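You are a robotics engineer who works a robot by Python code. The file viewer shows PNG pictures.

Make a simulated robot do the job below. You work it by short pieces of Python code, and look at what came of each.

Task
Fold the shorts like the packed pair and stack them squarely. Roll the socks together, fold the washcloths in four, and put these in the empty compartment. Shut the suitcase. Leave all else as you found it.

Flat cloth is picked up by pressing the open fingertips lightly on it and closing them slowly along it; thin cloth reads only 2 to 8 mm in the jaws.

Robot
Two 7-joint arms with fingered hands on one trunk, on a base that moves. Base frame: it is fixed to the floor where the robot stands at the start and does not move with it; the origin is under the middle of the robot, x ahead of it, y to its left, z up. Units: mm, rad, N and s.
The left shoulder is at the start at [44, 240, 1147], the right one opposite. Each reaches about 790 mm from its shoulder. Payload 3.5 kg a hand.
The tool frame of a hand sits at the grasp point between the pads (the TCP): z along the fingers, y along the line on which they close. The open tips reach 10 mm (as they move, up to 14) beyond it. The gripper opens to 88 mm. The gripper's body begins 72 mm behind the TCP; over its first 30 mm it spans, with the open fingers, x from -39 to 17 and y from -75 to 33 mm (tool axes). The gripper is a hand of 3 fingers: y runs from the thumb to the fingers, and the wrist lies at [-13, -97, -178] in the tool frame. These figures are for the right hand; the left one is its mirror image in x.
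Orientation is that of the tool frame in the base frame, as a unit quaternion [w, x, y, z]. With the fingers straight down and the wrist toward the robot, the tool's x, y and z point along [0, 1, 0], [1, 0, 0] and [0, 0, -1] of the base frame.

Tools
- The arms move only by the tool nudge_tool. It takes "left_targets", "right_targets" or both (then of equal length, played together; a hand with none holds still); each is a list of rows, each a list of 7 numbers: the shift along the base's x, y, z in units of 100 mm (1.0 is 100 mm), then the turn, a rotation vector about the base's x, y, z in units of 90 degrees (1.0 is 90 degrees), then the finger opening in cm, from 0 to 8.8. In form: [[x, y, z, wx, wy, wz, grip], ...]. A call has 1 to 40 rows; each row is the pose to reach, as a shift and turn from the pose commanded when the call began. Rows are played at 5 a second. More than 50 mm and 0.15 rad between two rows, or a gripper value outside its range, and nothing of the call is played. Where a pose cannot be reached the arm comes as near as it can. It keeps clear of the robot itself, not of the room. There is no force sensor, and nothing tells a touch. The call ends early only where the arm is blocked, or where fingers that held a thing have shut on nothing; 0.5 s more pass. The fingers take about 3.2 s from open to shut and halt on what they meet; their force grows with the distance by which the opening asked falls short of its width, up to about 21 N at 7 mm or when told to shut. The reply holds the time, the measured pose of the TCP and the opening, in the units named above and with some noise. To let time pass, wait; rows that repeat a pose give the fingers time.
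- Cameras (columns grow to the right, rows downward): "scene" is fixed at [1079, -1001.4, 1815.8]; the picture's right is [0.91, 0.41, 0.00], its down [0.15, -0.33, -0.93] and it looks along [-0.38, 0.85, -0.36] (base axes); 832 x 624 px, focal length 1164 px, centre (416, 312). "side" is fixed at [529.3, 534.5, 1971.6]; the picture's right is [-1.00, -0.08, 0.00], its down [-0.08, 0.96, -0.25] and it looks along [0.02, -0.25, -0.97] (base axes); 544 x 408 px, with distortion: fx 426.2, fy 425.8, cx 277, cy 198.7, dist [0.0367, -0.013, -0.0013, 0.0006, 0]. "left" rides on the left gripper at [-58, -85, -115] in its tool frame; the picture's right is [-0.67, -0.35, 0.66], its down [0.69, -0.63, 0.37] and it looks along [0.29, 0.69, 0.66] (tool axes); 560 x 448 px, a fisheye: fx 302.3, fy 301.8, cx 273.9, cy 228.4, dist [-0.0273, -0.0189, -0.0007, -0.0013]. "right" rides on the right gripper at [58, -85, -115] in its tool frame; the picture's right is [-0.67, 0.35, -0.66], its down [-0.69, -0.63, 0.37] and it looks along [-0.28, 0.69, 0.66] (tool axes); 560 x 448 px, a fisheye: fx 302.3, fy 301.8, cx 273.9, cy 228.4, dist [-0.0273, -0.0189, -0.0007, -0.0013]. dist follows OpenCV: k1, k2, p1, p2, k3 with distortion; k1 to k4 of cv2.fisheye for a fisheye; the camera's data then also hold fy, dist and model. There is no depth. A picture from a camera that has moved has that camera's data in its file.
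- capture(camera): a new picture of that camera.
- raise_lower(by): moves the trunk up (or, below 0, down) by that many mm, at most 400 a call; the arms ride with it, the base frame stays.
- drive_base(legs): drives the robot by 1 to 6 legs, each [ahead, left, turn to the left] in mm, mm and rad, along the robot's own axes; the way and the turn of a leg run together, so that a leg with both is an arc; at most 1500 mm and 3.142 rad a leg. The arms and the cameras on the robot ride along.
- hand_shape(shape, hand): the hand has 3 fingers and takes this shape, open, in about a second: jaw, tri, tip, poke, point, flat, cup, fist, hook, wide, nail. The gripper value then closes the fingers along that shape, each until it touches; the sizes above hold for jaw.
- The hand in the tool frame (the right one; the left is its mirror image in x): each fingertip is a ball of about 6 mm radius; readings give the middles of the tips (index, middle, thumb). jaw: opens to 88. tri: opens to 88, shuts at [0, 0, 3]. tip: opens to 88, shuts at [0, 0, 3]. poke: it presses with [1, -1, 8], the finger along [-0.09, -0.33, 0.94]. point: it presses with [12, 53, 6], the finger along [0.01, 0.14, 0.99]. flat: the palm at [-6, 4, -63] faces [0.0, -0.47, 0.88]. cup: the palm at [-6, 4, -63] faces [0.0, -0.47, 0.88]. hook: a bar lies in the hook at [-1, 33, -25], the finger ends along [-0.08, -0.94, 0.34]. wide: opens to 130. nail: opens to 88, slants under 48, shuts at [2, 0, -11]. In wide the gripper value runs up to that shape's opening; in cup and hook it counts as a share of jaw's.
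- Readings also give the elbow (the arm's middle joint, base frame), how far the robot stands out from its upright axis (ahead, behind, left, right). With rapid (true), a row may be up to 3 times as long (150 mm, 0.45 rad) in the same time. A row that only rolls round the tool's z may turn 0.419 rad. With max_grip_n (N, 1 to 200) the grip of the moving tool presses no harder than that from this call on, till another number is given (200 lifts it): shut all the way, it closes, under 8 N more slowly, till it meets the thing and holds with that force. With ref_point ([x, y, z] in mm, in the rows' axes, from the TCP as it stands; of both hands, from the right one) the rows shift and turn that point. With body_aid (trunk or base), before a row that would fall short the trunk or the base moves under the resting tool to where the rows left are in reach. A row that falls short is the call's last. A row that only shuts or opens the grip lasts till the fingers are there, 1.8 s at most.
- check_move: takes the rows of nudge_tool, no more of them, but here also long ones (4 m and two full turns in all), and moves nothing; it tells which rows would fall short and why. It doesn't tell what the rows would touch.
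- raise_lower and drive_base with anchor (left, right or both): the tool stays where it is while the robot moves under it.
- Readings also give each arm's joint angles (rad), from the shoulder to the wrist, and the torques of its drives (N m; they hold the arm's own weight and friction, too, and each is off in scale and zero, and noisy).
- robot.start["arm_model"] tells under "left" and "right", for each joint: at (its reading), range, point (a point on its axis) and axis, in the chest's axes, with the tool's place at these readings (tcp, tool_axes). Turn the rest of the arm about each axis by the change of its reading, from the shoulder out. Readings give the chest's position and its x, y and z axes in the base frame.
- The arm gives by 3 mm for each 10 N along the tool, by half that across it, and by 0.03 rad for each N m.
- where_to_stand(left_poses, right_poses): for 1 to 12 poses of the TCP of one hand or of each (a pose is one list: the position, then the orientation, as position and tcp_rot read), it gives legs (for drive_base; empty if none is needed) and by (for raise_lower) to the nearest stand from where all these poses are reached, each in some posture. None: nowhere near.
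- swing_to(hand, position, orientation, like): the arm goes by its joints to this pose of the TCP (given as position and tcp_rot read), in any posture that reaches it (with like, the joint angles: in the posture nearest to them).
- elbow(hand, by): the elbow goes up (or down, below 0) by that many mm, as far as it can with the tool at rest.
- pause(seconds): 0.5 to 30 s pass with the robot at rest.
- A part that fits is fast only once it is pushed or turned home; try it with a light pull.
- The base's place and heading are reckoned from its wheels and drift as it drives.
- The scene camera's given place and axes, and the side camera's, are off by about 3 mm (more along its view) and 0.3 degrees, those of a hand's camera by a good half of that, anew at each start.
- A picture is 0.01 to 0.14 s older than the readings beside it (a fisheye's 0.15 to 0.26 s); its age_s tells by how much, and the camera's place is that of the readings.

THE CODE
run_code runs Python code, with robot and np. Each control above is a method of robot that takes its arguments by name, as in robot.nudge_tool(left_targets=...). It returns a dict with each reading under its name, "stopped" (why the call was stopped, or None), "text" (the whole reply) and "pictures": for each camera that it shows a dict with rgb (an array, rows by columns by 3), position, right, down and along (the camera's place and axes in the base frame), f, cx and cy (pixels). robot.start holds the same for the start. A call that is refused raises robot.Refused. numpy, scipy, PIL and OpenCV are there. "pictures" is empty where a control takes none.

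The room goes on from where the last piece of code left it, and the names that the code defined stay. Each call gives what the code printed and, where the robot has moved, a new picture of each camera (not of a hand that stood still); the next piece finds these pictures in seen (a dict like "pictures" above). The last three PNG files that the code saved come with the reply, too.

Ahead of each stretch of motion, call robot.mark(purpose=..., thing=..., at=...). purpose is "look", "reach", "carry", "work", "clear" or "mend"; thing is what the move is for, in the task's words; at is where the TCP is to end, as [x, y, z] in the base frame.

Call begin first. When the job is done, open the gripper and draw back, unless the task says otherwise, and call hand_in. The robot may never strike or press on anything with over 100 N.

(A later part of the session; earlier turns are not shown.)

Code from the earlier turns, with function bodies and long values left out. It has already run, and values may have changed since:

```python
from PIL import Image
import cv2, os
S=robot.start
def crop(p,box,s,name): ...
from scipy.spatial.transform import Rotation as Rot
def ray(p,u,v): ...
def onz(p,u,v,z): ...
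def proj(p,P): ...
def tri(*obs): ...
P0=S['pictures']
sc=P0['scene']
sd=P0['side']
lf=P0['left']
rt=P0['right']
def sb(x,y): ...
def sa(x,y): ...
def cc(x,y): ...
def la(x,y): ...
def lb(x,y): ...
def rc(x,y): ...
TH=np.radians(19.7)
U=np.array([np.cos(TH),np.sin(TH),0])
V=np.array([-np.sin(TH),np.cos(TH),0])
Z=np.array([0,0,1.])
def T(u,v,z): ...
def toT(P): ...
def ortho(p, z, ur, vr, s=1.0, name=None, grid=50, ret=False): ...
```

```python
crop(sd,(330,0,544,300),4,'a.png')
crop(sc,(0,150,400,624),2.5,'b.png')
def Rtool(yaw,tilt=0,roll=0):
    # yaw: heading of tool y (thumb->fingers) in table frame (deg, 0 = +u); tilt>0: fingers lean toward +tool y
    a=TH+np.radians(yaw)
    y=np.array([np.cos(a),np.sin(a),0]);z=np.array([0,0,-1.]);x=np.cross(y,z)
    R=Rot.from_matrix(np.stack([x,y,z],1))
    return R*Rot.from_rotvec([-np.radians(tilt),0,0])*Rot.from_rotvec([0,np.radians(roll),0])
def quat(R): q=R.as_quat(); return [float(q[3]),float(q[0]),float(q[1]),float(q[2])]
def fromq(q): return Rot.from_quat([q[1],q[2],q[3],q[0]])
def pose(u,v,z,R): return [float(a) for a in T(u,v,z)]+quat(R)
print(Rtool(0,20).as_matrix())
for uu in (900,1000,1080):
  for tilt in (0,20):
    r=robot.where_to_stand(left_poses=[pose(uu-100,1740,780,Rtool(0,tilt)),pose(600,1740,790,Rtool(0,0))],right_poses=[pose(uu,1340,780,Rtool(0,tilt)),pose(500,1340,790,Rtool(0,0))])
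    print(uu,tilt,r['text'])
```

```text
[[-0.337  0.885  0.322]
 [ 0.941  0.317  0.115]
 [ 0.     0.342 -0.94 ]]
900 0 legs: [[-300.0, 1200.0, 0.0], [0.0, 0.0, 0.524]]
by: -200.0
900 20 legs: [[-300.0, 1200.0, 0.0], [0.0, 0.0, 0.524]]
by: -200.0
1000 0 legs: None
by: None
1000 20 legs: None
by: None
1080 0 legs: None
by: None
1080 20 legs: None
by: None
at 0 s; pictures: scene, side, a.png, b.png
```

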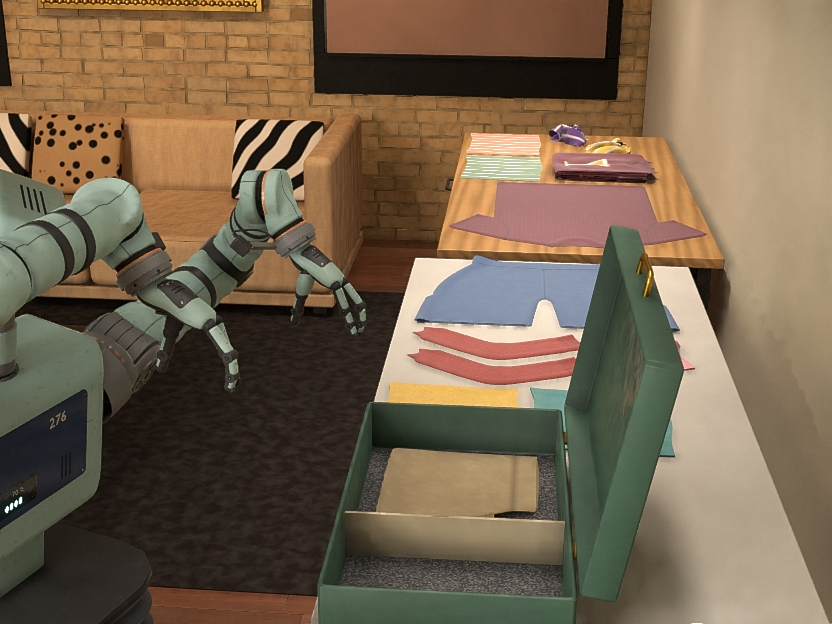

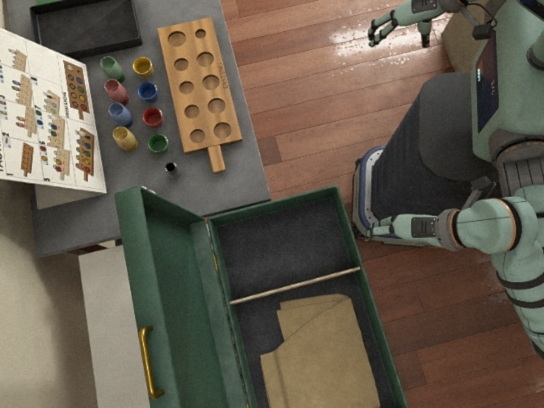

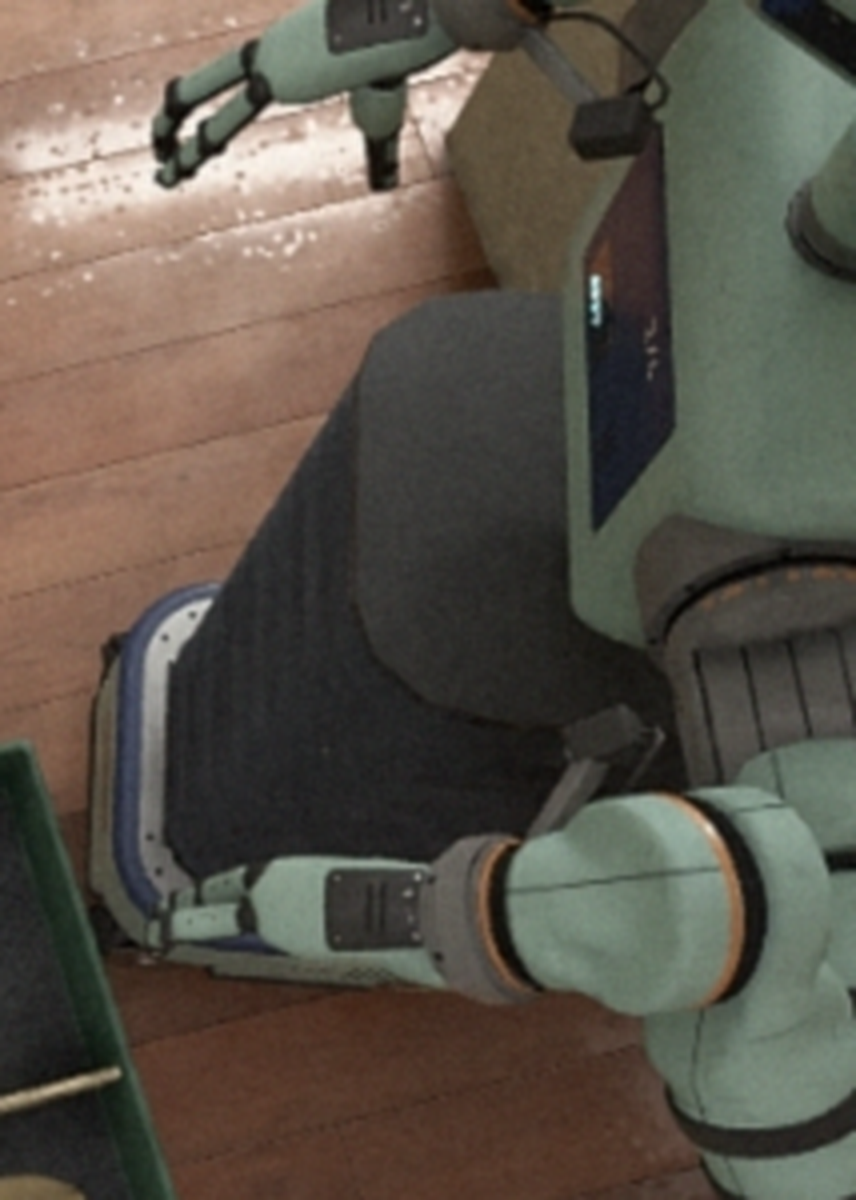

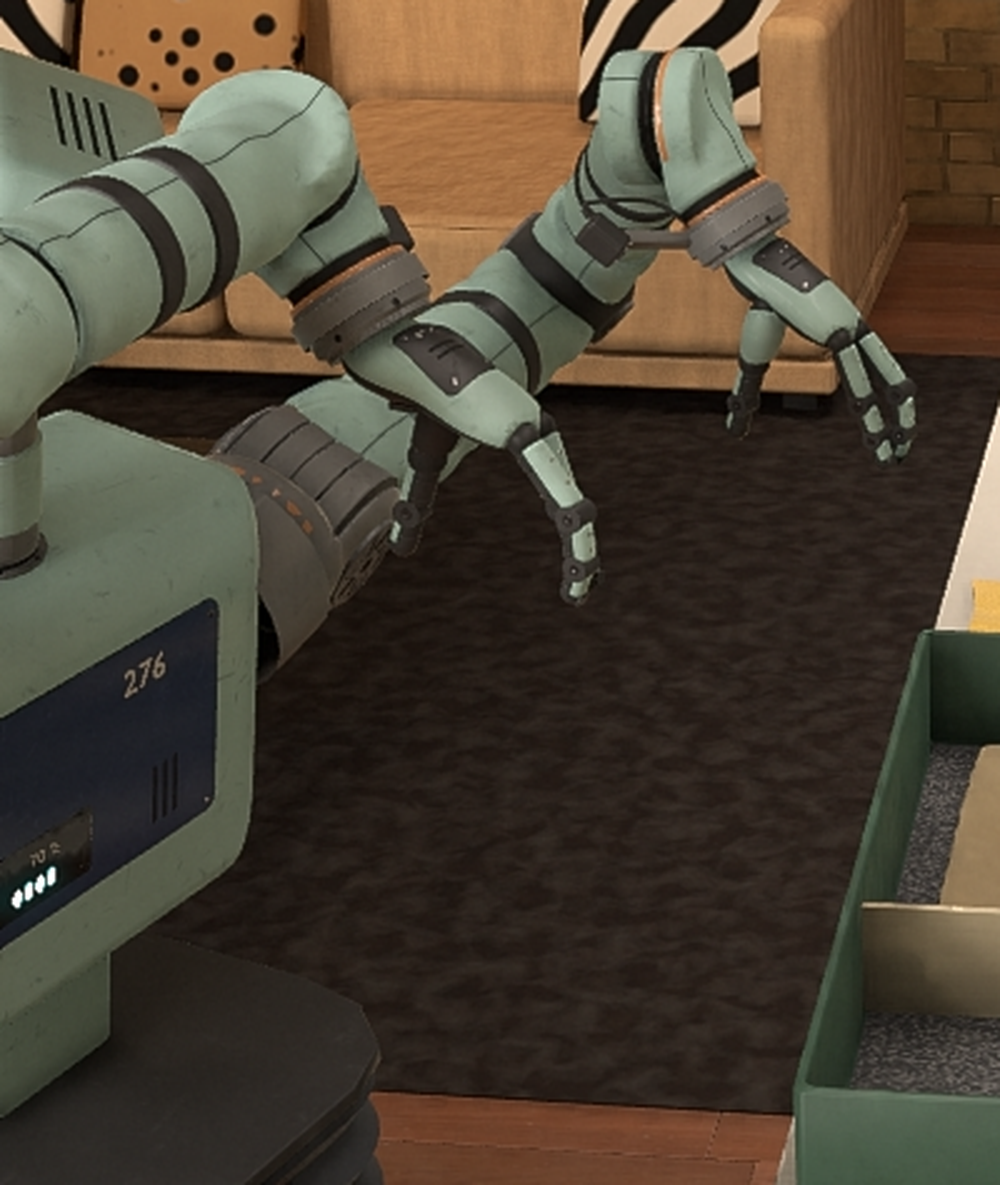

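```python
def s1(x,y): return (sc,x/2.5-.5,150+y/2.5-.5)
def d1(x,y): return (sd,330+x/4-.5,y/4-.5)
print('column top corner',tri(s1(380,1055),d1(358,610)))
print('column top corner2',tri(s1(360,1005),d1(375,660)))
print('column top corner3',tri(s1(300,985),d1(430,708)))
print('chest corner',tri(s1(250,850),d1(572,610)))
print('screen',tri(s1(218,600),d1(676,425)),tri(s1(215,812),d1(595,530)))
for z in (50,150,250):
    print(z,[onz(*d1(x,y),z).round() for x,y in [(92,700),(92,880),(200,975),(180,582),(165,700),(165,850)]])
r=robot.check_move(left_targets=[[2,0,-3,0,0,0,8.8]]);print(r)
r=robot.check_move(left_targets=[[5,0,-4,0,0,0,8.8]]);print(r['text'])
r=robot.check_move(left_targets=[[4,0,-4,0,0,0,8.8]]);print(r['text'])
r=robot.check_move(left_targets=[[3,-1.3,-4.1,0,0,0,8.8]]);print(r['text'])
```

```text
column top corner (array([187.9,  96.3, 902.5]), [0.2, 0.2])
column top corner2 (array([166.5, 126. , 906.5]), [12.1, 12.1])
column top corner3 (array([117.3, 146.6, 891.1]), [20.4, 20.4])
chest corner (array([ 89.1, 123.4, 993.8]), [0.3, 0.3])
screen (array([ 113.3,   91.5, 1166.8]), [0.8, 0.8]) (array([  95. ,   90.9, 1036.5]), [0.9, 0.9])
50 [array([ 227., -114.,   50.]), array([218., 103.,  50.]), array([ 92., 203.,  50.]), array([ 128., -271.,   50.]), array([ 141., -121.,   50.]), array([136.,  61.,  50.])]
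150 [array([242., -80., 150.]), array([234., 126., 150.]), array([115., 220., 150.]), array([ 149., -230.,  150.]), array([161., -87., 150.]), array([156.,  85., 150.])]
250 [array([258., -47., 250.]), array([250., 148., 250.]), array([138., 237., 250.]), array([ 170., -188.,  250.]), array([181., -53., 250.]), array([177., 110., 250.])]
{'stopped': None, 'text': 'every row is in reach\nleft fingertips at the last pose, as now bent (base frame): [[566.0, 369.0, 889.0], [567.0, 383.0, 888.0], [467.0, 374.0, 890.0]]', 'every row is in reach': '', 'left fingertips at the last pose, as now bent (base frame)': [[566.0, 369.0, 889.0], [567.0, 383.0, 888.0], [467.0, 374.0, 890.0]], 'pictures': {}}
left hand would fall short: row 1 (row 1: the arm is stretched; short by 116.0 mm and 0.0 rad; the last pose is in reach with the trunk moved by -200.0 mm; with body_aid the robot looks for a place from which the rows are in reach)
left fingertips at the last pose, as now bent (base frame): [[866.0, 369.0, 789.0], [867.0, 383.0, 788.0], [767.0, 374.0, 790.0]]
left hand would fall short: row 1 (row 1: the arm is stretched; short by 9.0 mm and 0.0 rad; the last pose is in reach with the trunk moved by -100.0 mm; with body_aid the robot looks for a place from which the rows are in reach)
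left fingertips at the last pose, as now bent (base frame): [[766.0, 369.0, 789.0], [767.0, 383.0, 788.0], [667.0, 374.0, 790.0]]
every row is in reach
left fingertips at the last pose, as now bent (base frame): [[666.0, 239.0, 779.0], [667.0, 253.0, 778.0], [567.0, 244.0, 780.0]]
at 0 s; pictures: scene, side
```

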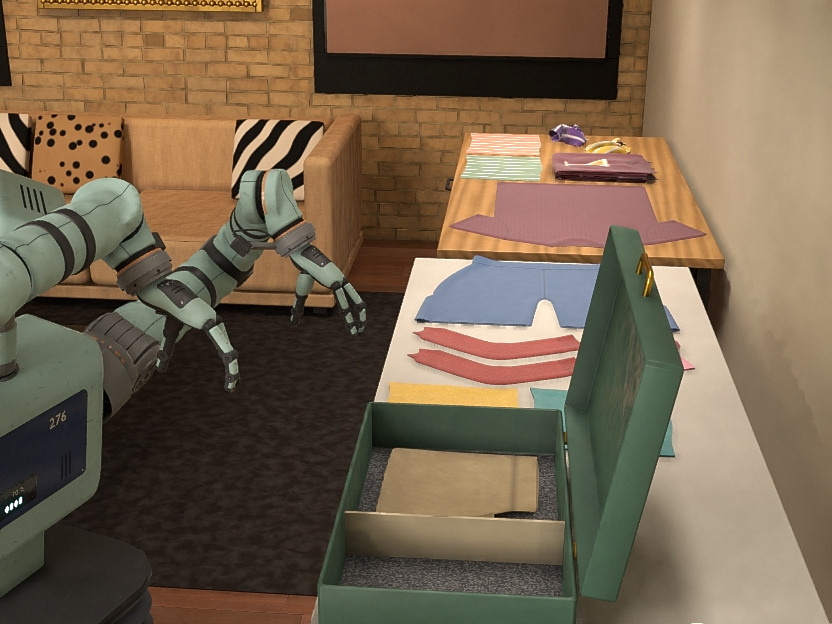

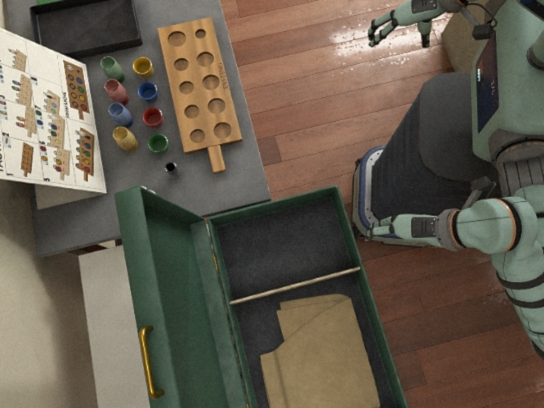

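```python
import time
def rowto(hand,st,P,R,g):
    p0=np.array(st[hand+'_position']);R0=fromq(st[hand+'_tcp_rot'])
    return [float(a) for a in (np.array(P)-p0)/100]+[float(a) for a in (R*R0.inv()).as_rotvec()/(np.pi/2)]+[g]
for tilt in (0,15,30):
  for x in (820,860,900,940,980):
    r=robot.check_move(left_targets=[rowto('left',S,[x,230,780],Rtool(-19.7,tilt),8.8)])
    print(tilt,x,r['text'].split('\n')[0][33:220])
```

```text
0 820  (row 1: the arm is stretched; short by 99.0 mm and 0.0 rad; the last pose is in reach with the trunk moved by -150.0 mm; with body_aid the robot looks for a place from which the rows are
0 860  (row 1: the arm is stretched; short by 142.0 mm and 0.0 rad; the last pose is in reach with the trunk moved by -200.0 mm; with body_aid the robot looks for a place from which the rows ar
0 900  (row 1: the arm is stretched; short by 183.0 mm and 0.0 rad; no clear posture reaches the last pose from here; it does with the base 200.0 mm ahead and 0.0 to the left and the trunk move
0 940  (row 1: the arm is stretched; short by 226.0 mm and 0.0 rad; no clear posture reaches the last pose from here; it does with the base 200.0 mm ahead and 0.0 to the left and the trunk move
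0 980  (row 1: the arm is stretched; short by 268.0 mm and 0.0 rad; no clear posture reaches the last pose from here; it does with the base 200.0 mm ahead and 0.0 to the left and the trunk move
15 820  (row 1: the arm is stretched; short by 65.0 mm and 0.017 rad; the last pose is in reach with the trunk moved by -150.0 mm; with body_aid the robot looks for a place from which the rows a
15 860  (row 1: the arm is stretched; short by 109.0 mm and 0.035 rad; the last pose is in reach with the trunk moved by -200.0 mm; with body_aid the robot looks for a place from which the rows 
15 900  (row 1: the arm is stretched; short by 151.0 mm and 0.052 rad; the last pose is in reach with the trunk moved by -200.0 mm; with body_aid the robot looks for a place from which the rows 
15 940  (row 1: the arm is stretched; short by 193.0 mm and 0.07 rad; no clear posture reaches the last pose from here; it does with the base 200.0 mm ahead and 0.0 to the left and the trunk mov
15 980  (row 1: the arm is stretched; short by 236.0 mm and 0.087 rad; no clear posture reaches the last pose from here; it does with the base 200.0 mm ahead and 0.0 to the left and the trunk mo
30 820  (row 1: the arm is stretched; short by 47.0 mm and 0.035 rad; the last pose is in reach with the trunk moved by -150.0 mm; with body_aid the robot looks for a place from which the rows a
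30 860  (row 1: the arm is stretched; short by 87.0 mm and 0.07 rad; the last pose is in reach with the trunk moved by -200.0 mm; with body_aid the robot looks for a place from which the rows ar
30 900  (row 1: the arm is stretched; short by 129.0 mm and 0.087 rad; the last pose is in reach with the trunk moved by -150.0 mm; with body_aid the robot looks for a place from which the rows 
30 940  (row 1: the arm is stretched; short by 169.0 mm and 0.122 rad; no clear posture reaches the last pose from here; it does with the base 100.0 mm ahead and 0.0 to the left and the trunk mo
30 980  (row 1: the arm is stretched; short by 211.0 mm and 0.157 rad; no clear posture reaches the last pose from here; it does with the base 200.0 mm ahead and 0.0 to the left and the trunk mo
at 0 s; pictures: scene, side
```

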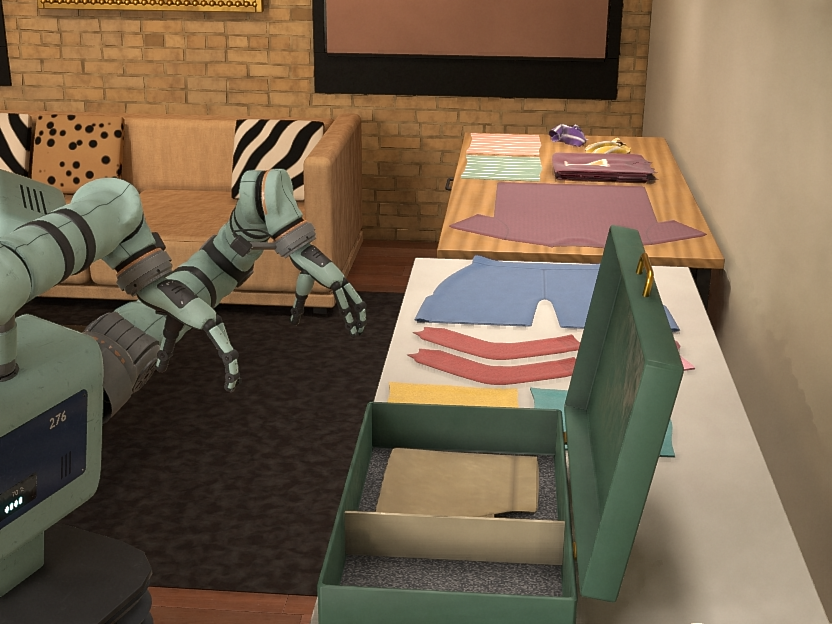

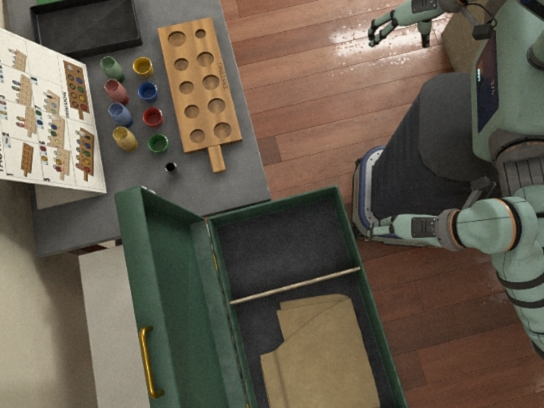

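```python
print('sofa',toT(onz(sc,330,312,0)),toT(onz(sc,50,300,0)))
robot.mark(purpose='reach',thing='shorts',at=[float(a) for a in T(450,1540,1200)])
r=robot.drive_base(legs=[[0,500,float(TH)],[0,1050,0]])
print(r['text'])
st=r
```

```text
sofa [ -54.429 3332.629    0.   ] [-1312.679  3382.216     0.   ]
clock: 8.4
left_position: [-225.2, 1933.9, 1191.1]
left_tcp_rot: [0.0, 0.582, 0.813, -0.002]
left_opening: 87.7
left_shape: jaw
left_fingertips: [[-4.9, 48.8, 2.4], [8.3, 49.7, 3.7], [-0.2, -50.5, 0.6]]
left_joint angles: [-0.398, 1.648, 1.356, 2.204, 2.456, -2.018, 1.328]
left_joint torques: [2.33, 7.38, 4.93, -2.96, -0.19, 0.08, 0.15]
left_elbow: [-539.0, 1998.0, 1199.0]
right_position: [-89.3, 1609.1, 1262.3]
right_tcp_rot: [0.0, 0.582, 0.813, -0.003]
right_opening: 87.7
right_shape: jaw
right_fingertips: [[5.2, 49.3, 1.9], [-8.7, 50.2, 3.2], [0.6, -50.1, 1.3]]
right_joint angles: [2.527, 0.801, -1.297, 1.871, -1.977, 2.025, -2.175]
right_joint torques: [10.76, 4.27, 5.04, -3.58, -0.27, -0.23, 0.0]
right_elbow: [-74.0, 1296.0, 1409.0]
trunk travel left (down, up): [-225.0, 229.0]
robot x, y, heading: [-408.1, 1473.5, 0.33]
stands out: [410.0, 230.0, 610.0, 320.0]
chest position: [-392.9, 1482.2, 1153.4]
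chest axes: [[0.9373, 0.3186, -0.1411], [-0.3221, 0.9467, -0.0023], [0.1328, 0.0476, 0.99]]
at 8 s; pictures: scene, right, left, side
```

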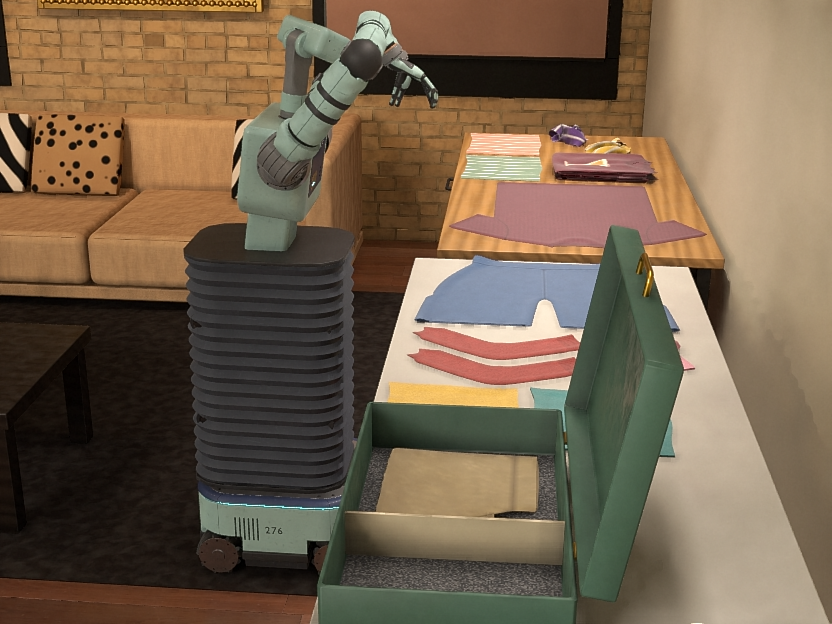

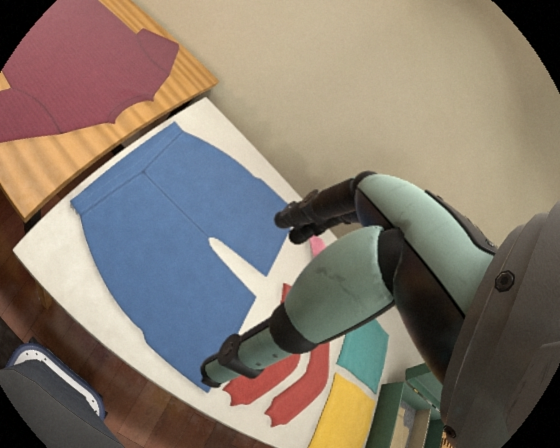

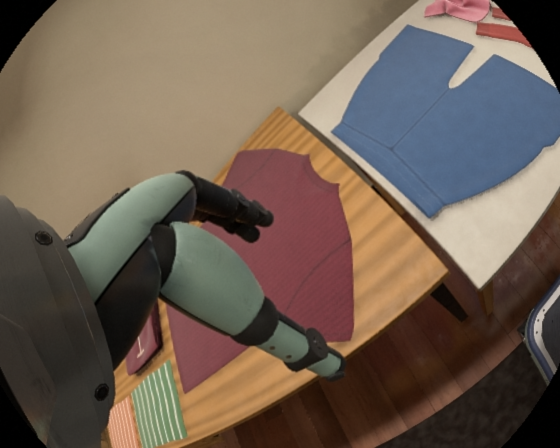

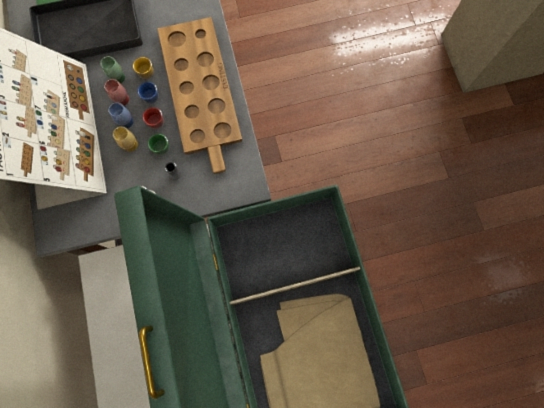

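```python
P1=dict(seen)
print(toT([-408.1,1473.5,0]))
print('coffee table',toT(onz(sc,92,440,0)),toT(onz(sc,22,528,0)))
L=P1['left'];Rr=P1['right']
for n,a,b in [('table far corner',(298,114),(206,97)),('table near corner',(481,290),(13,249)),('waist far',(332,132),(175,122)),('waist near',(430,218),(70,201)),('crotch',(451,88),(209,238)),('inner hem far',(473,45),(267,276)),('inner hem near',(494,55),(256,297)),('waist mid',(392,148),(145,172))]:
    X,e=tri((L,*a),(Rr,*b));print(n,toT(X).round(),e)
ortho(Rr,775,(380,1220),(600,1850),1.2,'a.png')
ortho(L,775,(380,1220),(600,1850),1.2,'b.png')
crop(L,(400,0,560,80),8,'c.png')
```

```text
[ 112.496 1524.825    0.   ]
coffee table [-677.895 2091.095    0.   ] [-695.537 1534.879    0.   ]
table far corner [1219. 1783.  768.] [3.3, 3.3]
table near corner [ 449. 1793.  777.] [3.7, 3.7]
waist far [1014. 1765.  776.] [3.4, 3.4]
waist near [ 615. 1772.  788.] [1.9, 1.9]
crotch [ 804. 1478.  779.] [3.0, 3.0]
inner hem far [ 846. 1286.  776.] [1.0, 1.0]
inner hem near [ 775. 1283.  767.] [1.5, 1.5]
waist mid [ 814. 1706.  777.] [2.7, 2.7]
at 8 s; pictures: a.png, b.png, c.png
```

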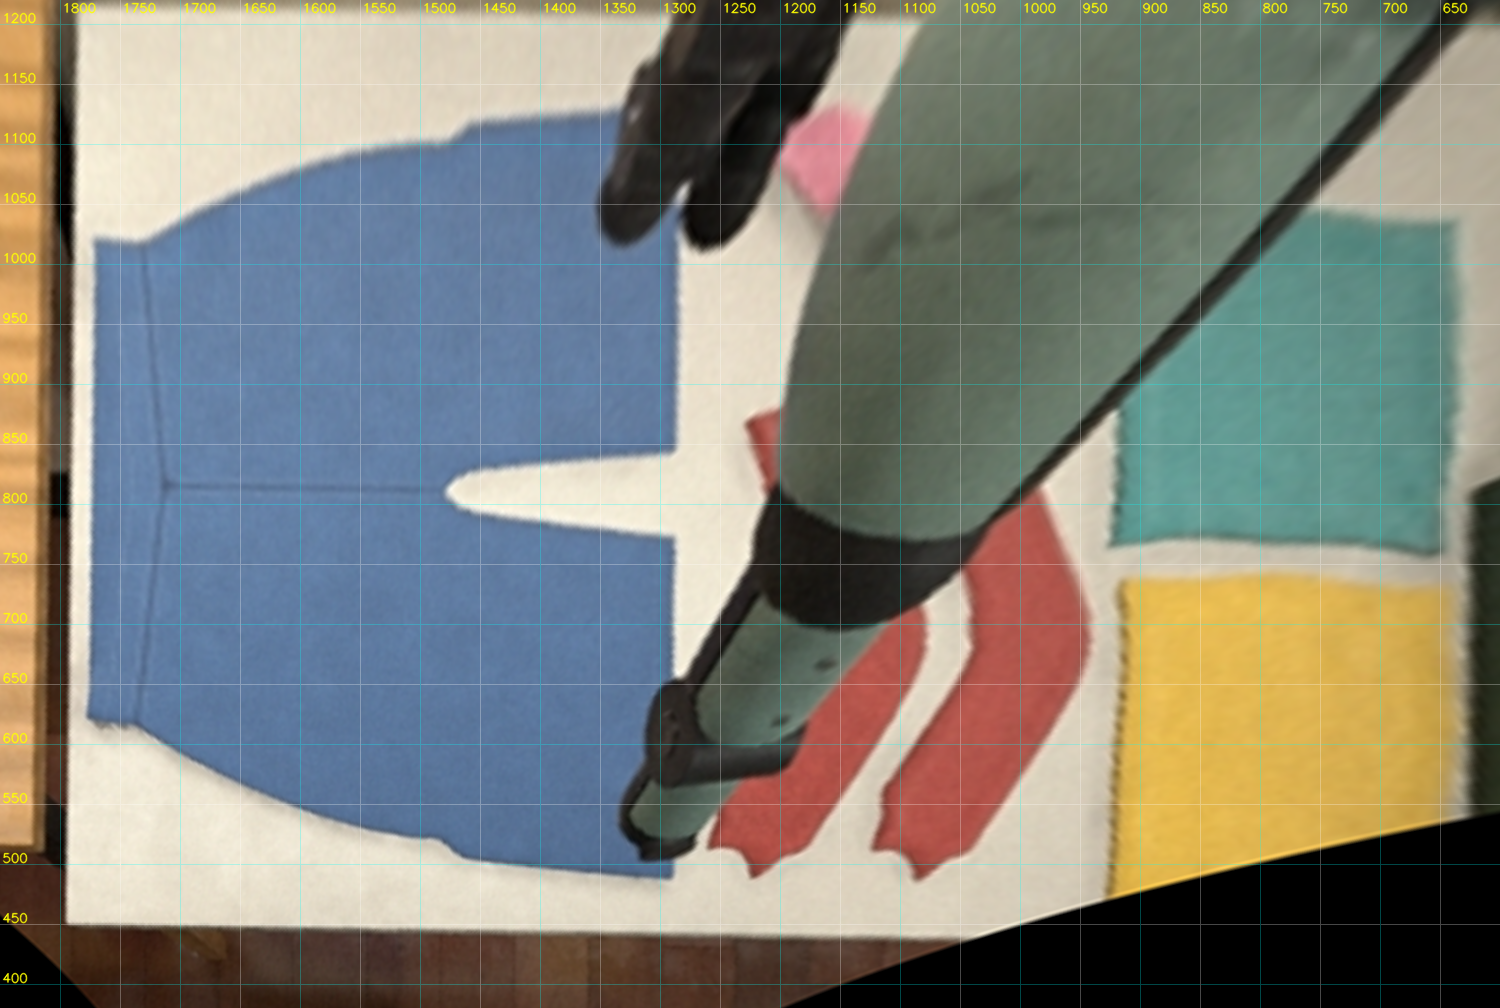

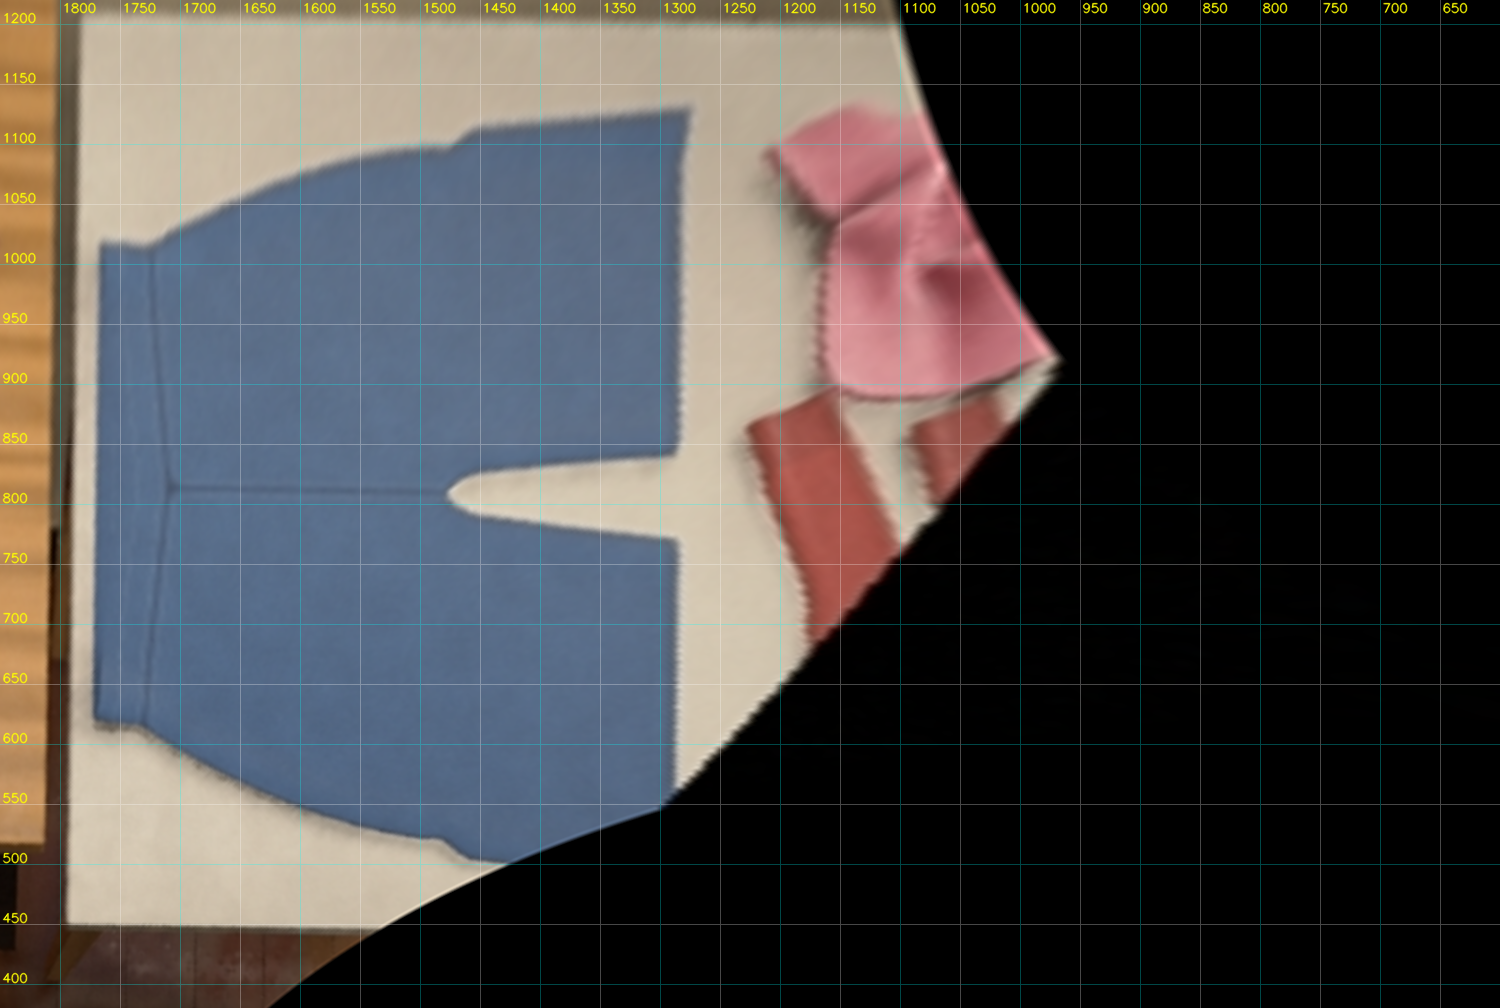

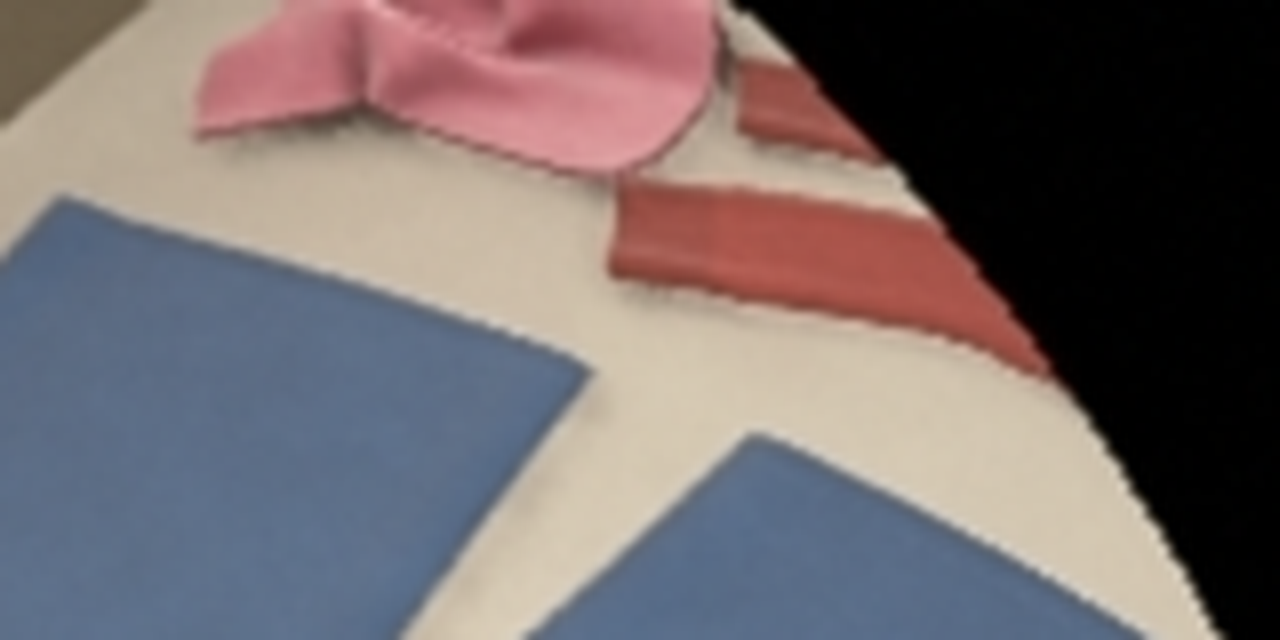

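```python
from scipy.optimize import least_squares
AM=S['arm_model']
def fk(hand,q,allp=False):
    m=AM[hand];R=np.eye(3);t=np.zeros(3);pts=[];axs=[]
    for i in range(7):
        a=np.array(m['axis'][i]);a/=np.linalg.norm(a);p=np.array(m['point'][i])
        pts.append(R@p+t);axs.append(R@a)
        Ri=Rot.from_rotvec(a*(q[i]-m['at'][i])).as_matrix()
        t=R@(p-Ri@p)+t;R=R@Ri
    P=R@np.array(m['tcp'])+t;Rt=R@np.array(m['tool_axes']).T
    return (P,Rt,np.array(pts),np.array(axs)) if allp else (P,Rt)
def chest(st): return np.array(st['chest position']),np.array(st['chest axes']).T
def ik(hand,P,R,ch,q0,iters=60,mid=0.0):
    c,C=ch;Pc=C.T@(np.array(P)-c);Rc=C.T@R.as_matrix()
    rg=np.array(AM[hand]['range']);q=np.array(q0,float)
    for _ in range(iters):
        p,Rt,pts,axs=fk(hand,q,True)
        e=np.r_[(Pc-p)/300,Rot.from_matrix(Rc@Rt.T).as_rotvec()]
        if np.linalg.norm(e)<1e-4:break
        J=np.vstack([np.cross(axs,p-pts).T/300,axs.T])
        dq=J.T@np.linalg.solve(J@J.T+1e-3*np.eye(6),e)
        dq*=min(1,0.4/np.abs(dq).max())
        q=np.clip(q+dq,rg[:,0]+.02,rg[:,1]-.02)
    p,Rt,pts,axs=fk(hand,q,True)
    return q,np.linalg.norm(Pc-p),np.linalg.norm(Rot.from_matrix(Rc@Rt.T).as_rotvec()),(C@pts.T).T+c
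for h in ('left','right'):
    c,C=chest(st);p,Rt=fk(h,st[h+'_joint angles']);print(C@p+c,st[h+'_position'])
    print('zero',fk(h,np.zeros(7),True))
rng=np.random.default_rng(0)
def sols(hand,P,R,ch,n=40):
    rg=np.array(AM[hand]['range']);out=[]
    for _ in range(n):
        q,e,er,pts=ik(hand,P,R,ch,rng.uniform(rg[:,0],rg[:,1]))
        if e<1 and er<.01: out.append((min((q-rg[:,0]).min(),(rg[:,1]-q).min()),q,toT(pts[3])))
    out.sort(key=lambda a:-a[0]);return out
for m,q,el in sols('right',T(650,1340,950),Rtool(0),chest(st)): print(round(m,2),q,el.round())
```

```text
[-226.712 1931.287 1193.255] [-225.2, 1933.9, 1191.1]
zero (array([   9.599,  227.141, -786.059]), array([[ 0.   ,  0.8  , -0.6  ],
       [ 1.   ,  0.001,  0.001],
       [ 0.001, -0.6  , -0.8  ]]), array([[  37.7  ,  171.3  ,    1.2  ],
       [  37.688,  238.661,    1.337],
       [  37.899,  238.785,  -89.035],
       [  67.201,  239.07 , -299.769],
       [  38.52 ,  239.247, -391.308],
       [  38.836,  239.498, -585.67 ],
       [  38.962,  239.619, -640.683]]), array([[ 0.001, -0.955, -0.297],
       [ 1.   ,  0.   ,  0.002],
       [-0.002, -0.001,  1.   ],
       [ 0.   , -1.   , -0.001],
       [-0.002, -0.001,  1.   ],
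       [-0.001, -0.867,  0.499],
       [-0.002, -0.001,  1.   ]]))
[ -91.086 1606.198 1264.171] [-89.3, 1609.1, 1262.3]
zero (array([   9.519, -228.465, -786.775]), array([[-0.   ,  0.8  , -0.6  ],
       [ 1.   ,  0.001,  0.001],
       [ 0.001, -0.6  , -0.8  ]]), array([[  37.8  , -174.8  ,    0.7  ],
       [  37.816, -242.194,    0.533],
       [  38.012, -242.092,  -89.796],
       [  67.271, -241.75 , -300.481],
       [  38.495, -241.627, -392.065],
       [  38.874, -241.362, -586.411],
       [  38.969, -241.315, -641.424]]), array([[-0.   , -0.956,  0.294],
       [-1.   , -0.   , -0.002],
       [ 0.002,  0.002, -1.   ],
       [ 0.   , -1.   , -0.001],
       [ 0.002,  0.001, -1.   ],
       [ 0.001, -0.865, -0.501],
       [ 0.002,  0.001, -1.   ]]))
0.57 [ 0.772  0.466 -0.246  1.947  1.182 -2.249  1.369] [ 378. 1185.  950.]
0.55 [ 0.998  0.907 -0.703  1.961  1.317 -1.835  1.578] [ 395. 1099. 1055.]
0.54 [ 1.264  1.087 -1.084  1.973  1.332 -1.551  1.663] [ 403. 1082. 1132.]
0.5 [ 0.737  0.235 -0.072  1.945  1.04  -2.361  1.199] [ 370. 1244.  923.]
0.5 [ 0.737  0.228 -0.067  1.944  1.034 -2.363  1.193] [ 370. 1246.  922.]
0.5 [ 0.737  0.227 -0.066  1.944  1.033 -2.364  1.192] [ 370. 1246.  922.]
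0.34 [ 0.748 -0.057  0.146  1.945  0.756 -2.369  0.884] [ 361. 1325.  915.]
0.27 [ 0.76  -0.129  0.204  1.946  0.671 -2.346  0.79 ] [ 359. 1345.  917.]
0.23 [ 1.416  1.133 -1.284  1.977 -2.63   1.424 -2.258] [ 406. 1083. 1167.]
0.22 [ 0.774 -0.186  0.253  1.947  0.599 -2.322  0.713] [ 357. 1360.  920.]
0.19 [ 1.34   1.113 -1.185  1.975 -2.673  1.486 -2.322] [ 405. 1082. 1150.]
0.1 [ 0.815 -0.304  0.365  1.95   0.442 -2.254  0.54 ] [ 354. 1393.  931.]
0.09 [ 2.299  0.883 -2.474  1.959 -2.336  0.628 -1.411] [ 416. 1193. 1342.]
0.05 [ 2.323  0.855 -2.513  1.958  1.103 -0.592  2.086] [ 416. 1202. 1347.]
0.04 [ 2.332  0.843 -2.528  1.958  1.093 -0.578  2.1  ] [ 416. 1206. 1349.]
0.02 [ 1.117  1.008 -0.88   1.967 -2.842  1.695 -2.55 ] [ 399. 1087. 1093.]
0.02 [ 1.117  1.008 -0.88   1.967 -2.842  1.695 -2.551] [ 399. 1087. 1093.]
0.02 [ 1.117  1.008 -0.88   1.967 -2.842  1.695 -2.55 ] [ 399. 1087. 1093.]
at 8 s; pictures: none, as the robot has not moved
```

```python
print('leg foot',toT(onz(L,490,313,0)))
ch=chest(st)
q0=np.array(st['right_joint angles'])
for tgt in [(650,1300,1100),(700,1300,1120),(780,1300,1120)]:
  for m,q,el in sols('right',T(*tgt),Rtool(0),ch,30)[:3]:
    path=np.array([ch[1]@fk('right',q0+(q-q0)*s)[0]+ch[0] for s in np.linspace(0,1,21)])
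    d=path[-1]-path[0];d/=np.linalg.norm(d);e=path-path[0];dev=np.linalg.norm(e-np.outer(e@d,d),axis=1).max()
    print(tgt,round(m,2),q,el.round(),dev.round(),toT(path).min(0).round(),toT(path).max(0).round())
for m,q,el in sols('left',T(700,1750,1120),Rtool(0),ch,30)[:8]: print(round(m,2),q,el.round())
```

```text
leg foot [ 475.634 1753.674    0.   ]
(650, 1300, 1100) 0.59 [ 2.275  1.316 -1.969  1.924  1.788 -1.123  1.405] [ 348. 1093. 1332.] 178.0 [ 420. 1300. 1100.] [ 700. 1636. 1339.]
(650, 1300, 1100) 0.59 [ 2.241  1.323 -1.924  1.925  1.785 -1.15   1.411] [ 350. 1090. 1327.] 181.0 [ 419. 1300. 1100.] [ 701. 1637. 1344.]
(650, 1300, 1100) 0.38 [ 2.429  1.263 -2.182  1.918  1.806 -0.988  1.371] [ 342. 1109. 1357.] 167.0 [ 421. 1300. 1100.] [ 696. 1634. 1316.]
(700, 1300, 1120) 0.31 [ 1.76   1.208 -1.247  1.672 -2.235  1.531 -2.693] [ 398. 1092. 1251.] 49.0 [ 456. 1300. 1120.] [ 700. 1543. 1264.]
(700, 1300, 1120) 0.27 [ 1.687  1.188 -1.137  1.67  -2.305  1.602 -2.735] [ 402. 1091. 1237.] 49.0 [ 456. 1300. 1120.] [ 700. 1543. 1264.]
(700, 1300, 1120) 0.21 [ 1.604  1.156 -1.01   1.667 -2.393  1.69  -2.792] [ 408. 1092. 1219.] 51.0 [ 456. 1300. 1120.] [ 700. 1543. 1264.]
(780, 1300, 1120) 0.97 [ 1.93   1.004 -1.547  1.228  1.897 -1.29   1.043] [ 432. 1150. 1274.] 275.0 [ 435. 1300. 1120.] [ 830. 1669. 1430.]
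(780, 1300, 1120) 0.85 [ 1.422  0.676 -0.395  1.209  1.41  -2.012  1.1  ] [ 468. 1185. 1137.] 358.0 [ 403. 1300. 1120.] [ 831. 1694. 1566.]
(780, 1300, 1120) 0.75 [ 2.076  0.99  -1.817  1.227  2.014 -1.134  0.983] [ 425. 1161. 1302.] 258.0 [ 436. 1300. 1120.] [ 827. 1667. 1400.]
0.81 [ 1.554  1.187 -0.949  1.7    1.778 -1.737  1.405] [ 414. 1961. 1212.]
0.62 [ 2.246  1.247 -1.947  1.705  1.892 -1.133  1.259] [ 378. 1938. 1331.]
0.51 [ 2.286  1.236 -2.005  1.704 -1.831  1.098 -2.488] [ 376. 1934. 1337.]
0.46 [ 2.088  1.274 -1.721  1.708 -1.988  1.265 -2.545] [ 385. 1949. 1306.]
0.19 [ 1.412 -0.13   0.712  1.693  1.456  2.674  1.567] [ 462. 1659. 1070.]
0.14 [ 1.572 -0.264  0.977  1.701  0.108 -2.387  0.275] [ 452. 1616. 1102.]
0.08 [ 1.434  1.11  -0.749  1.694 -2.597  1.892 -2.921] [ 424. 1955. 1182.]
0.07 [ 1.7   -0.327  1.17   1.705 -0.139 -2.209  0.065] [ 444. 1594. 1129.]
at 8 s; pictures: none, as the robot has not moved
```

```python
def show(r):
    s=[]
    if r.get('stopped'): s.append('STOPPED: '+str(r['stopped']))
    for h in ('left','right'):
        Rm=fromq(r[h+'_tcp_rot']).as_matrix()
        s.append(f"{h}: T{toT(r[h+'_position']).round(1)} y{toT(Rm[:,1]).round(2)} z{toT(Rm[:,2]).round(2)} open {r[h+'_opening']} el{toT(r[h+'_elbow']).round()} q{np.round(r[h+'_joint angles'],2)}\n    tips {r[h+'_fingertips']} tq {r[h+'_joint torques']}")
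    b=r['robot x, y, heading'];s.append(f"base {toT([b[0],b[1],0])[:2].round()} hd {np.degrees(b[2]-TH):.1f} chest {toT(r['chest position']).round()} bow {np.degrees(np.arcsin(-r['chest axes'][0][2])):.1f} travel {r['trunk travel left (down, up)']} t {r['clock']}")
    extra=[l for l in r['text'].split('\n') if not l.startswith(('left_','right_','clock','trunk travel','robot x','stands out','chest '))]
    print('\n'.join(s+extra))
def mark(purpose,thing,at): robot.mark(purpose=purpose,thing=thing,at=[float(a) for a in T(*at)])
mark('reach','shorts',(650,1300,1100))
st=robot.swing_to(hand='right',position=[float(a) for a in T(650,1300,1100)],orientation=quat(Rtool(0)),like=[2.241,1.323,-1.924,1.925,1.785,-1.15,1.411])
show(st)
```

```text
left: T[ 439.9 1895.  1191.6] y[ 1.   -0.02 -0.  ] z[-0.  0. -1.] open 87.7 el[ 166. 2063. 1199.] q[-0.4   1.64  1.35  2.2   2.45 -2.02  1.33]
    tips [[-4.9, 48.8, 2.4], [8.3, 49.7, 3.7], [-0.2, -50.5, 0.6]] tq [2.17, 7.06, 4.86, -3.47, -0.25, 0.05, 0.1]
right: T[ 650.  1299.9 1100.1] y[ 1. -0. -0.] z[-0. -0. -1.] open 87.8 el[ 350. 1087. 1318.] q[ 2.22  1.33 -1.88  1.93  1.79 -1.18  1.42]
    tips [[5.2, 49.3, 1.9], [-8.7, 50.2, 3.2], [0.6, -50.1, 1.3]] tq [15.44, 0.36, 6.71, -2.54, -0.22, 0.08, 0.0]
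base [ 112. 1525.] hd -0.8 chest [ 130. 1526. 1154.] bow 8.1 travel [-225.0, 229.0] t 13.0
at 13 s; pictures: scene, right, side
```

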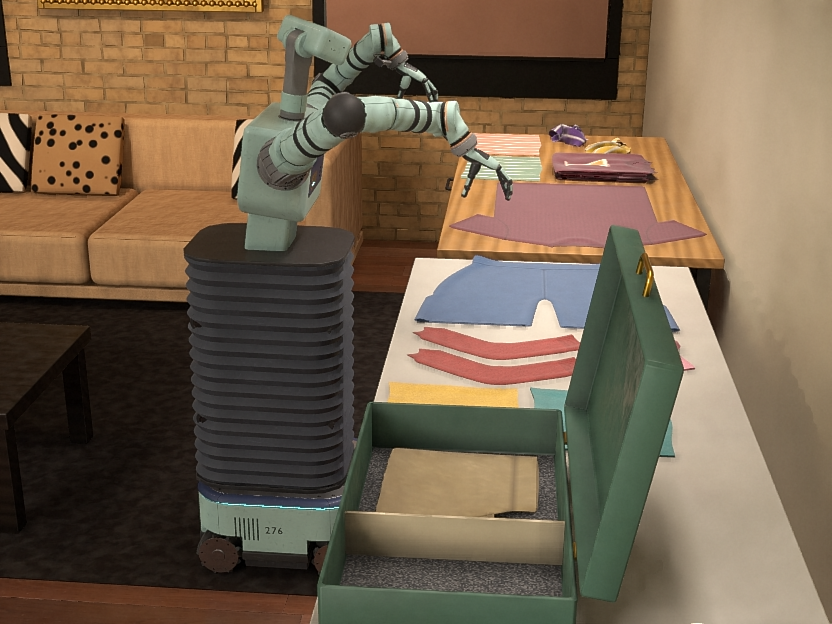

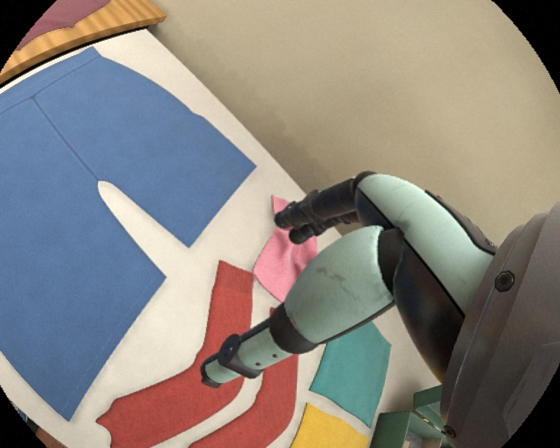

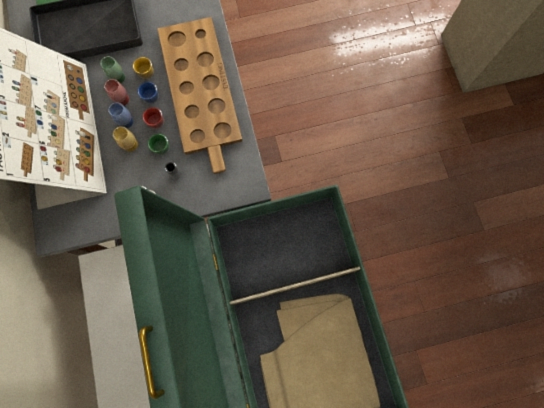

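```python
from scipy.interpolate import PchipInterpolator
from scipy.spatial.transform import Slerp
cmd={}
def sync(r,hands=('left','right')):
    for h in hands:
        g=cmd[h][2] if h in cmd else 8.8
        cmd[h]=[toT(r[h+'_position']),fromq(r[h+'_tcp_rot']),g]
sync(st)
def dense(h,wps,smooth=True):
    # wps: (pos|None, R|None, grip|None, nrows)
    P=[np.array(cmd[h][0],float)];R=[cmd[h][1]];G=[cmd[h][2]];t=[0]
    for p,r_,g,n in wps:
        P.append(P[-1] if p is None else np.array(p,float));R.append(R[-1] if r_ is None else r_);G.append(G[-1] if g is None else g);t.append(t[-1]+n)
    ts=np.arange(1,t[-1]+1);P=np.array(P)
    if smooth and len(t)>2:
        f=PchipInterpolator([-1]+t+[t[-1]+1],np.vstack([P[:1],P,P[-1:]]));Pd=f(ts)
    else: Pd=np.stack([np.interp(ts,t,P[:,i]) for i in range(3)],1)
    Rd=Slerp(t,Rot.concatenate(R))(ts);Gd=np.interp(ts,t,G)
    return [(Pd[i],Rd[i],float(Gd[i])) for i in range(len(ts))]
def mkrows(h,D):
    p0,R0,_=cmd[h];rows=[]
    for p,R,g in D:
        d=np.array(p)-p0
        rows.append([float(a) for a in T(*d)/100]+[float(a) for a in (R*R0.inv()).as_rotvec()/(np.pi/2)]+[round(float(g),3)])
    return rows
def steps(h,D):
    P=np.array([cmd[h][0]]+[d[0] for d in D]);Rs=[cmd[h][1]]+[d[1] for d in D]
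    return np.linalg.norm(np.diff(P,axis=0),axis=1).max(),max((Rs[i+1]*Rs[i].inv()).magnitude() for i in range(len(D)))
def run(left=None,right=None,check=False,quiet=False,**kw):
    global st
    a={};Ds={'left':left,'right':right}
    for h,D in Ds.items():
        if D is not None:
            a[h+'_targets']=mkrows(h,D)
            if check: print(h,len(D),'rows; max step',np.round(steps(h,D),3))
    if check:
        r=robot.check_move(**a);print('\n'.join(l for l in r['text'].split('\n') if 'fingertips' not in l));return r
    st=robot.nudge_tool(**a,**kw)
    for h,D in Ds.items():
        if D is not None:
            cmd[h]=[np.array(D[-1][0],float),D[-1][1],D[-1][2]]
    if st['stopped'] or 'short' in st['text']:
        sync(st);print('!! resynced')
    if not quiet: show(st)
    return st
def go(left=None,right=None,smooth=True,**kw):
    return run(dense('left',left,smooth) if left else None,dense('right',right,smooth) if right else None,**kw)
mark('reach','shorts',(690,1750,1100))
go(left=[((690,1745,1100),Rtool(0),5.0,8)],right=[((690,1320,1100),Rtool(0),5.0,8)])
st=robot.raise_lower(by=-200);show(st);sync(st)
```

```text
left: T[ 689.9 1744.7 1098.7] y[ 1.  0. -0.] z[-0.  0. -1.] open 50.0 el[ 363. 1935. 1292.] q[-1.03  2.56  1.35  1.61  1.87 -1.2   1.26]
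    tips [[-5.0, 30.3, 3.0], [8.8, 32.1, 2.7], [0.3, -31.2, 3.4]] tq [12.18, -2.28, 6.67, -3.41, -0.27, 0.08, 0.09]
right: T[ 690.5 1319.8 1099.4] y[1. 0. 0.] z[ 0. -0. -1.] open 50.4 el[ 380. 1114. 1316.] q[ 2.17  1.2  -1.86  1.76  1.81 -1.15  1.37]
    tips [[4.7, 30.4, 3.2], [-8.8, 30.7, 3.5], [0.3, -31.9, 3.4]] tq [16.92, 1.62, 6.76, -2.63, -0.18, 0.12, 0.01]
base [ 112. 1525.] hd -0.8 chest [ 131. 1526. 1154.] bow 8.2 travel [-225.0, 229.0] t 15.8
left joints allow a turn about the tool's z of: [0.873, 0.0]
right joints allow a turn about the tool's z of: [1.745, -1.92]
left: T[ 687.9 1743.7  901.4] y[ 1. -0.  0.] z[ 0. -0. -1.] open 50.0 el[ 374. 1948. 1113.] q[ 0.18  2.42  0.6   2.    2.09 -1.13  1.35]
    tips [[-5.0, 30.3, 3.0], [8.8, 32.1, 2.7], [0.3, -31.2, 3.4]] tq [7.07, 4.0, 5.35, -5.57, -0.35, 0.1, 0.05]
right: T[ 688.8 1319.8  901.8] y[1. 0. 0.] z[ 0.  0. -1.] open 50.4 el[ 450. 1060. 1022.] q[ 2.25  1.49 -1.25  2.1   1.98 -1.73  1.67]
    tips [[4.7, 30.4, 3.2], [-8.8, 30.7, 3.5], [0.3, -31.9, 3.4]] tq [12.59, 0.42, 6.25, -2.56, -0.29, 0.05, -0.03]
base [ 112. 1525.] hd -0.8 chest [ 229. 1524.  921.] bow 27.7 travel [-25.0, 429.0] t 18.8
at 19 s; pictures: scene, right, left, side
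```

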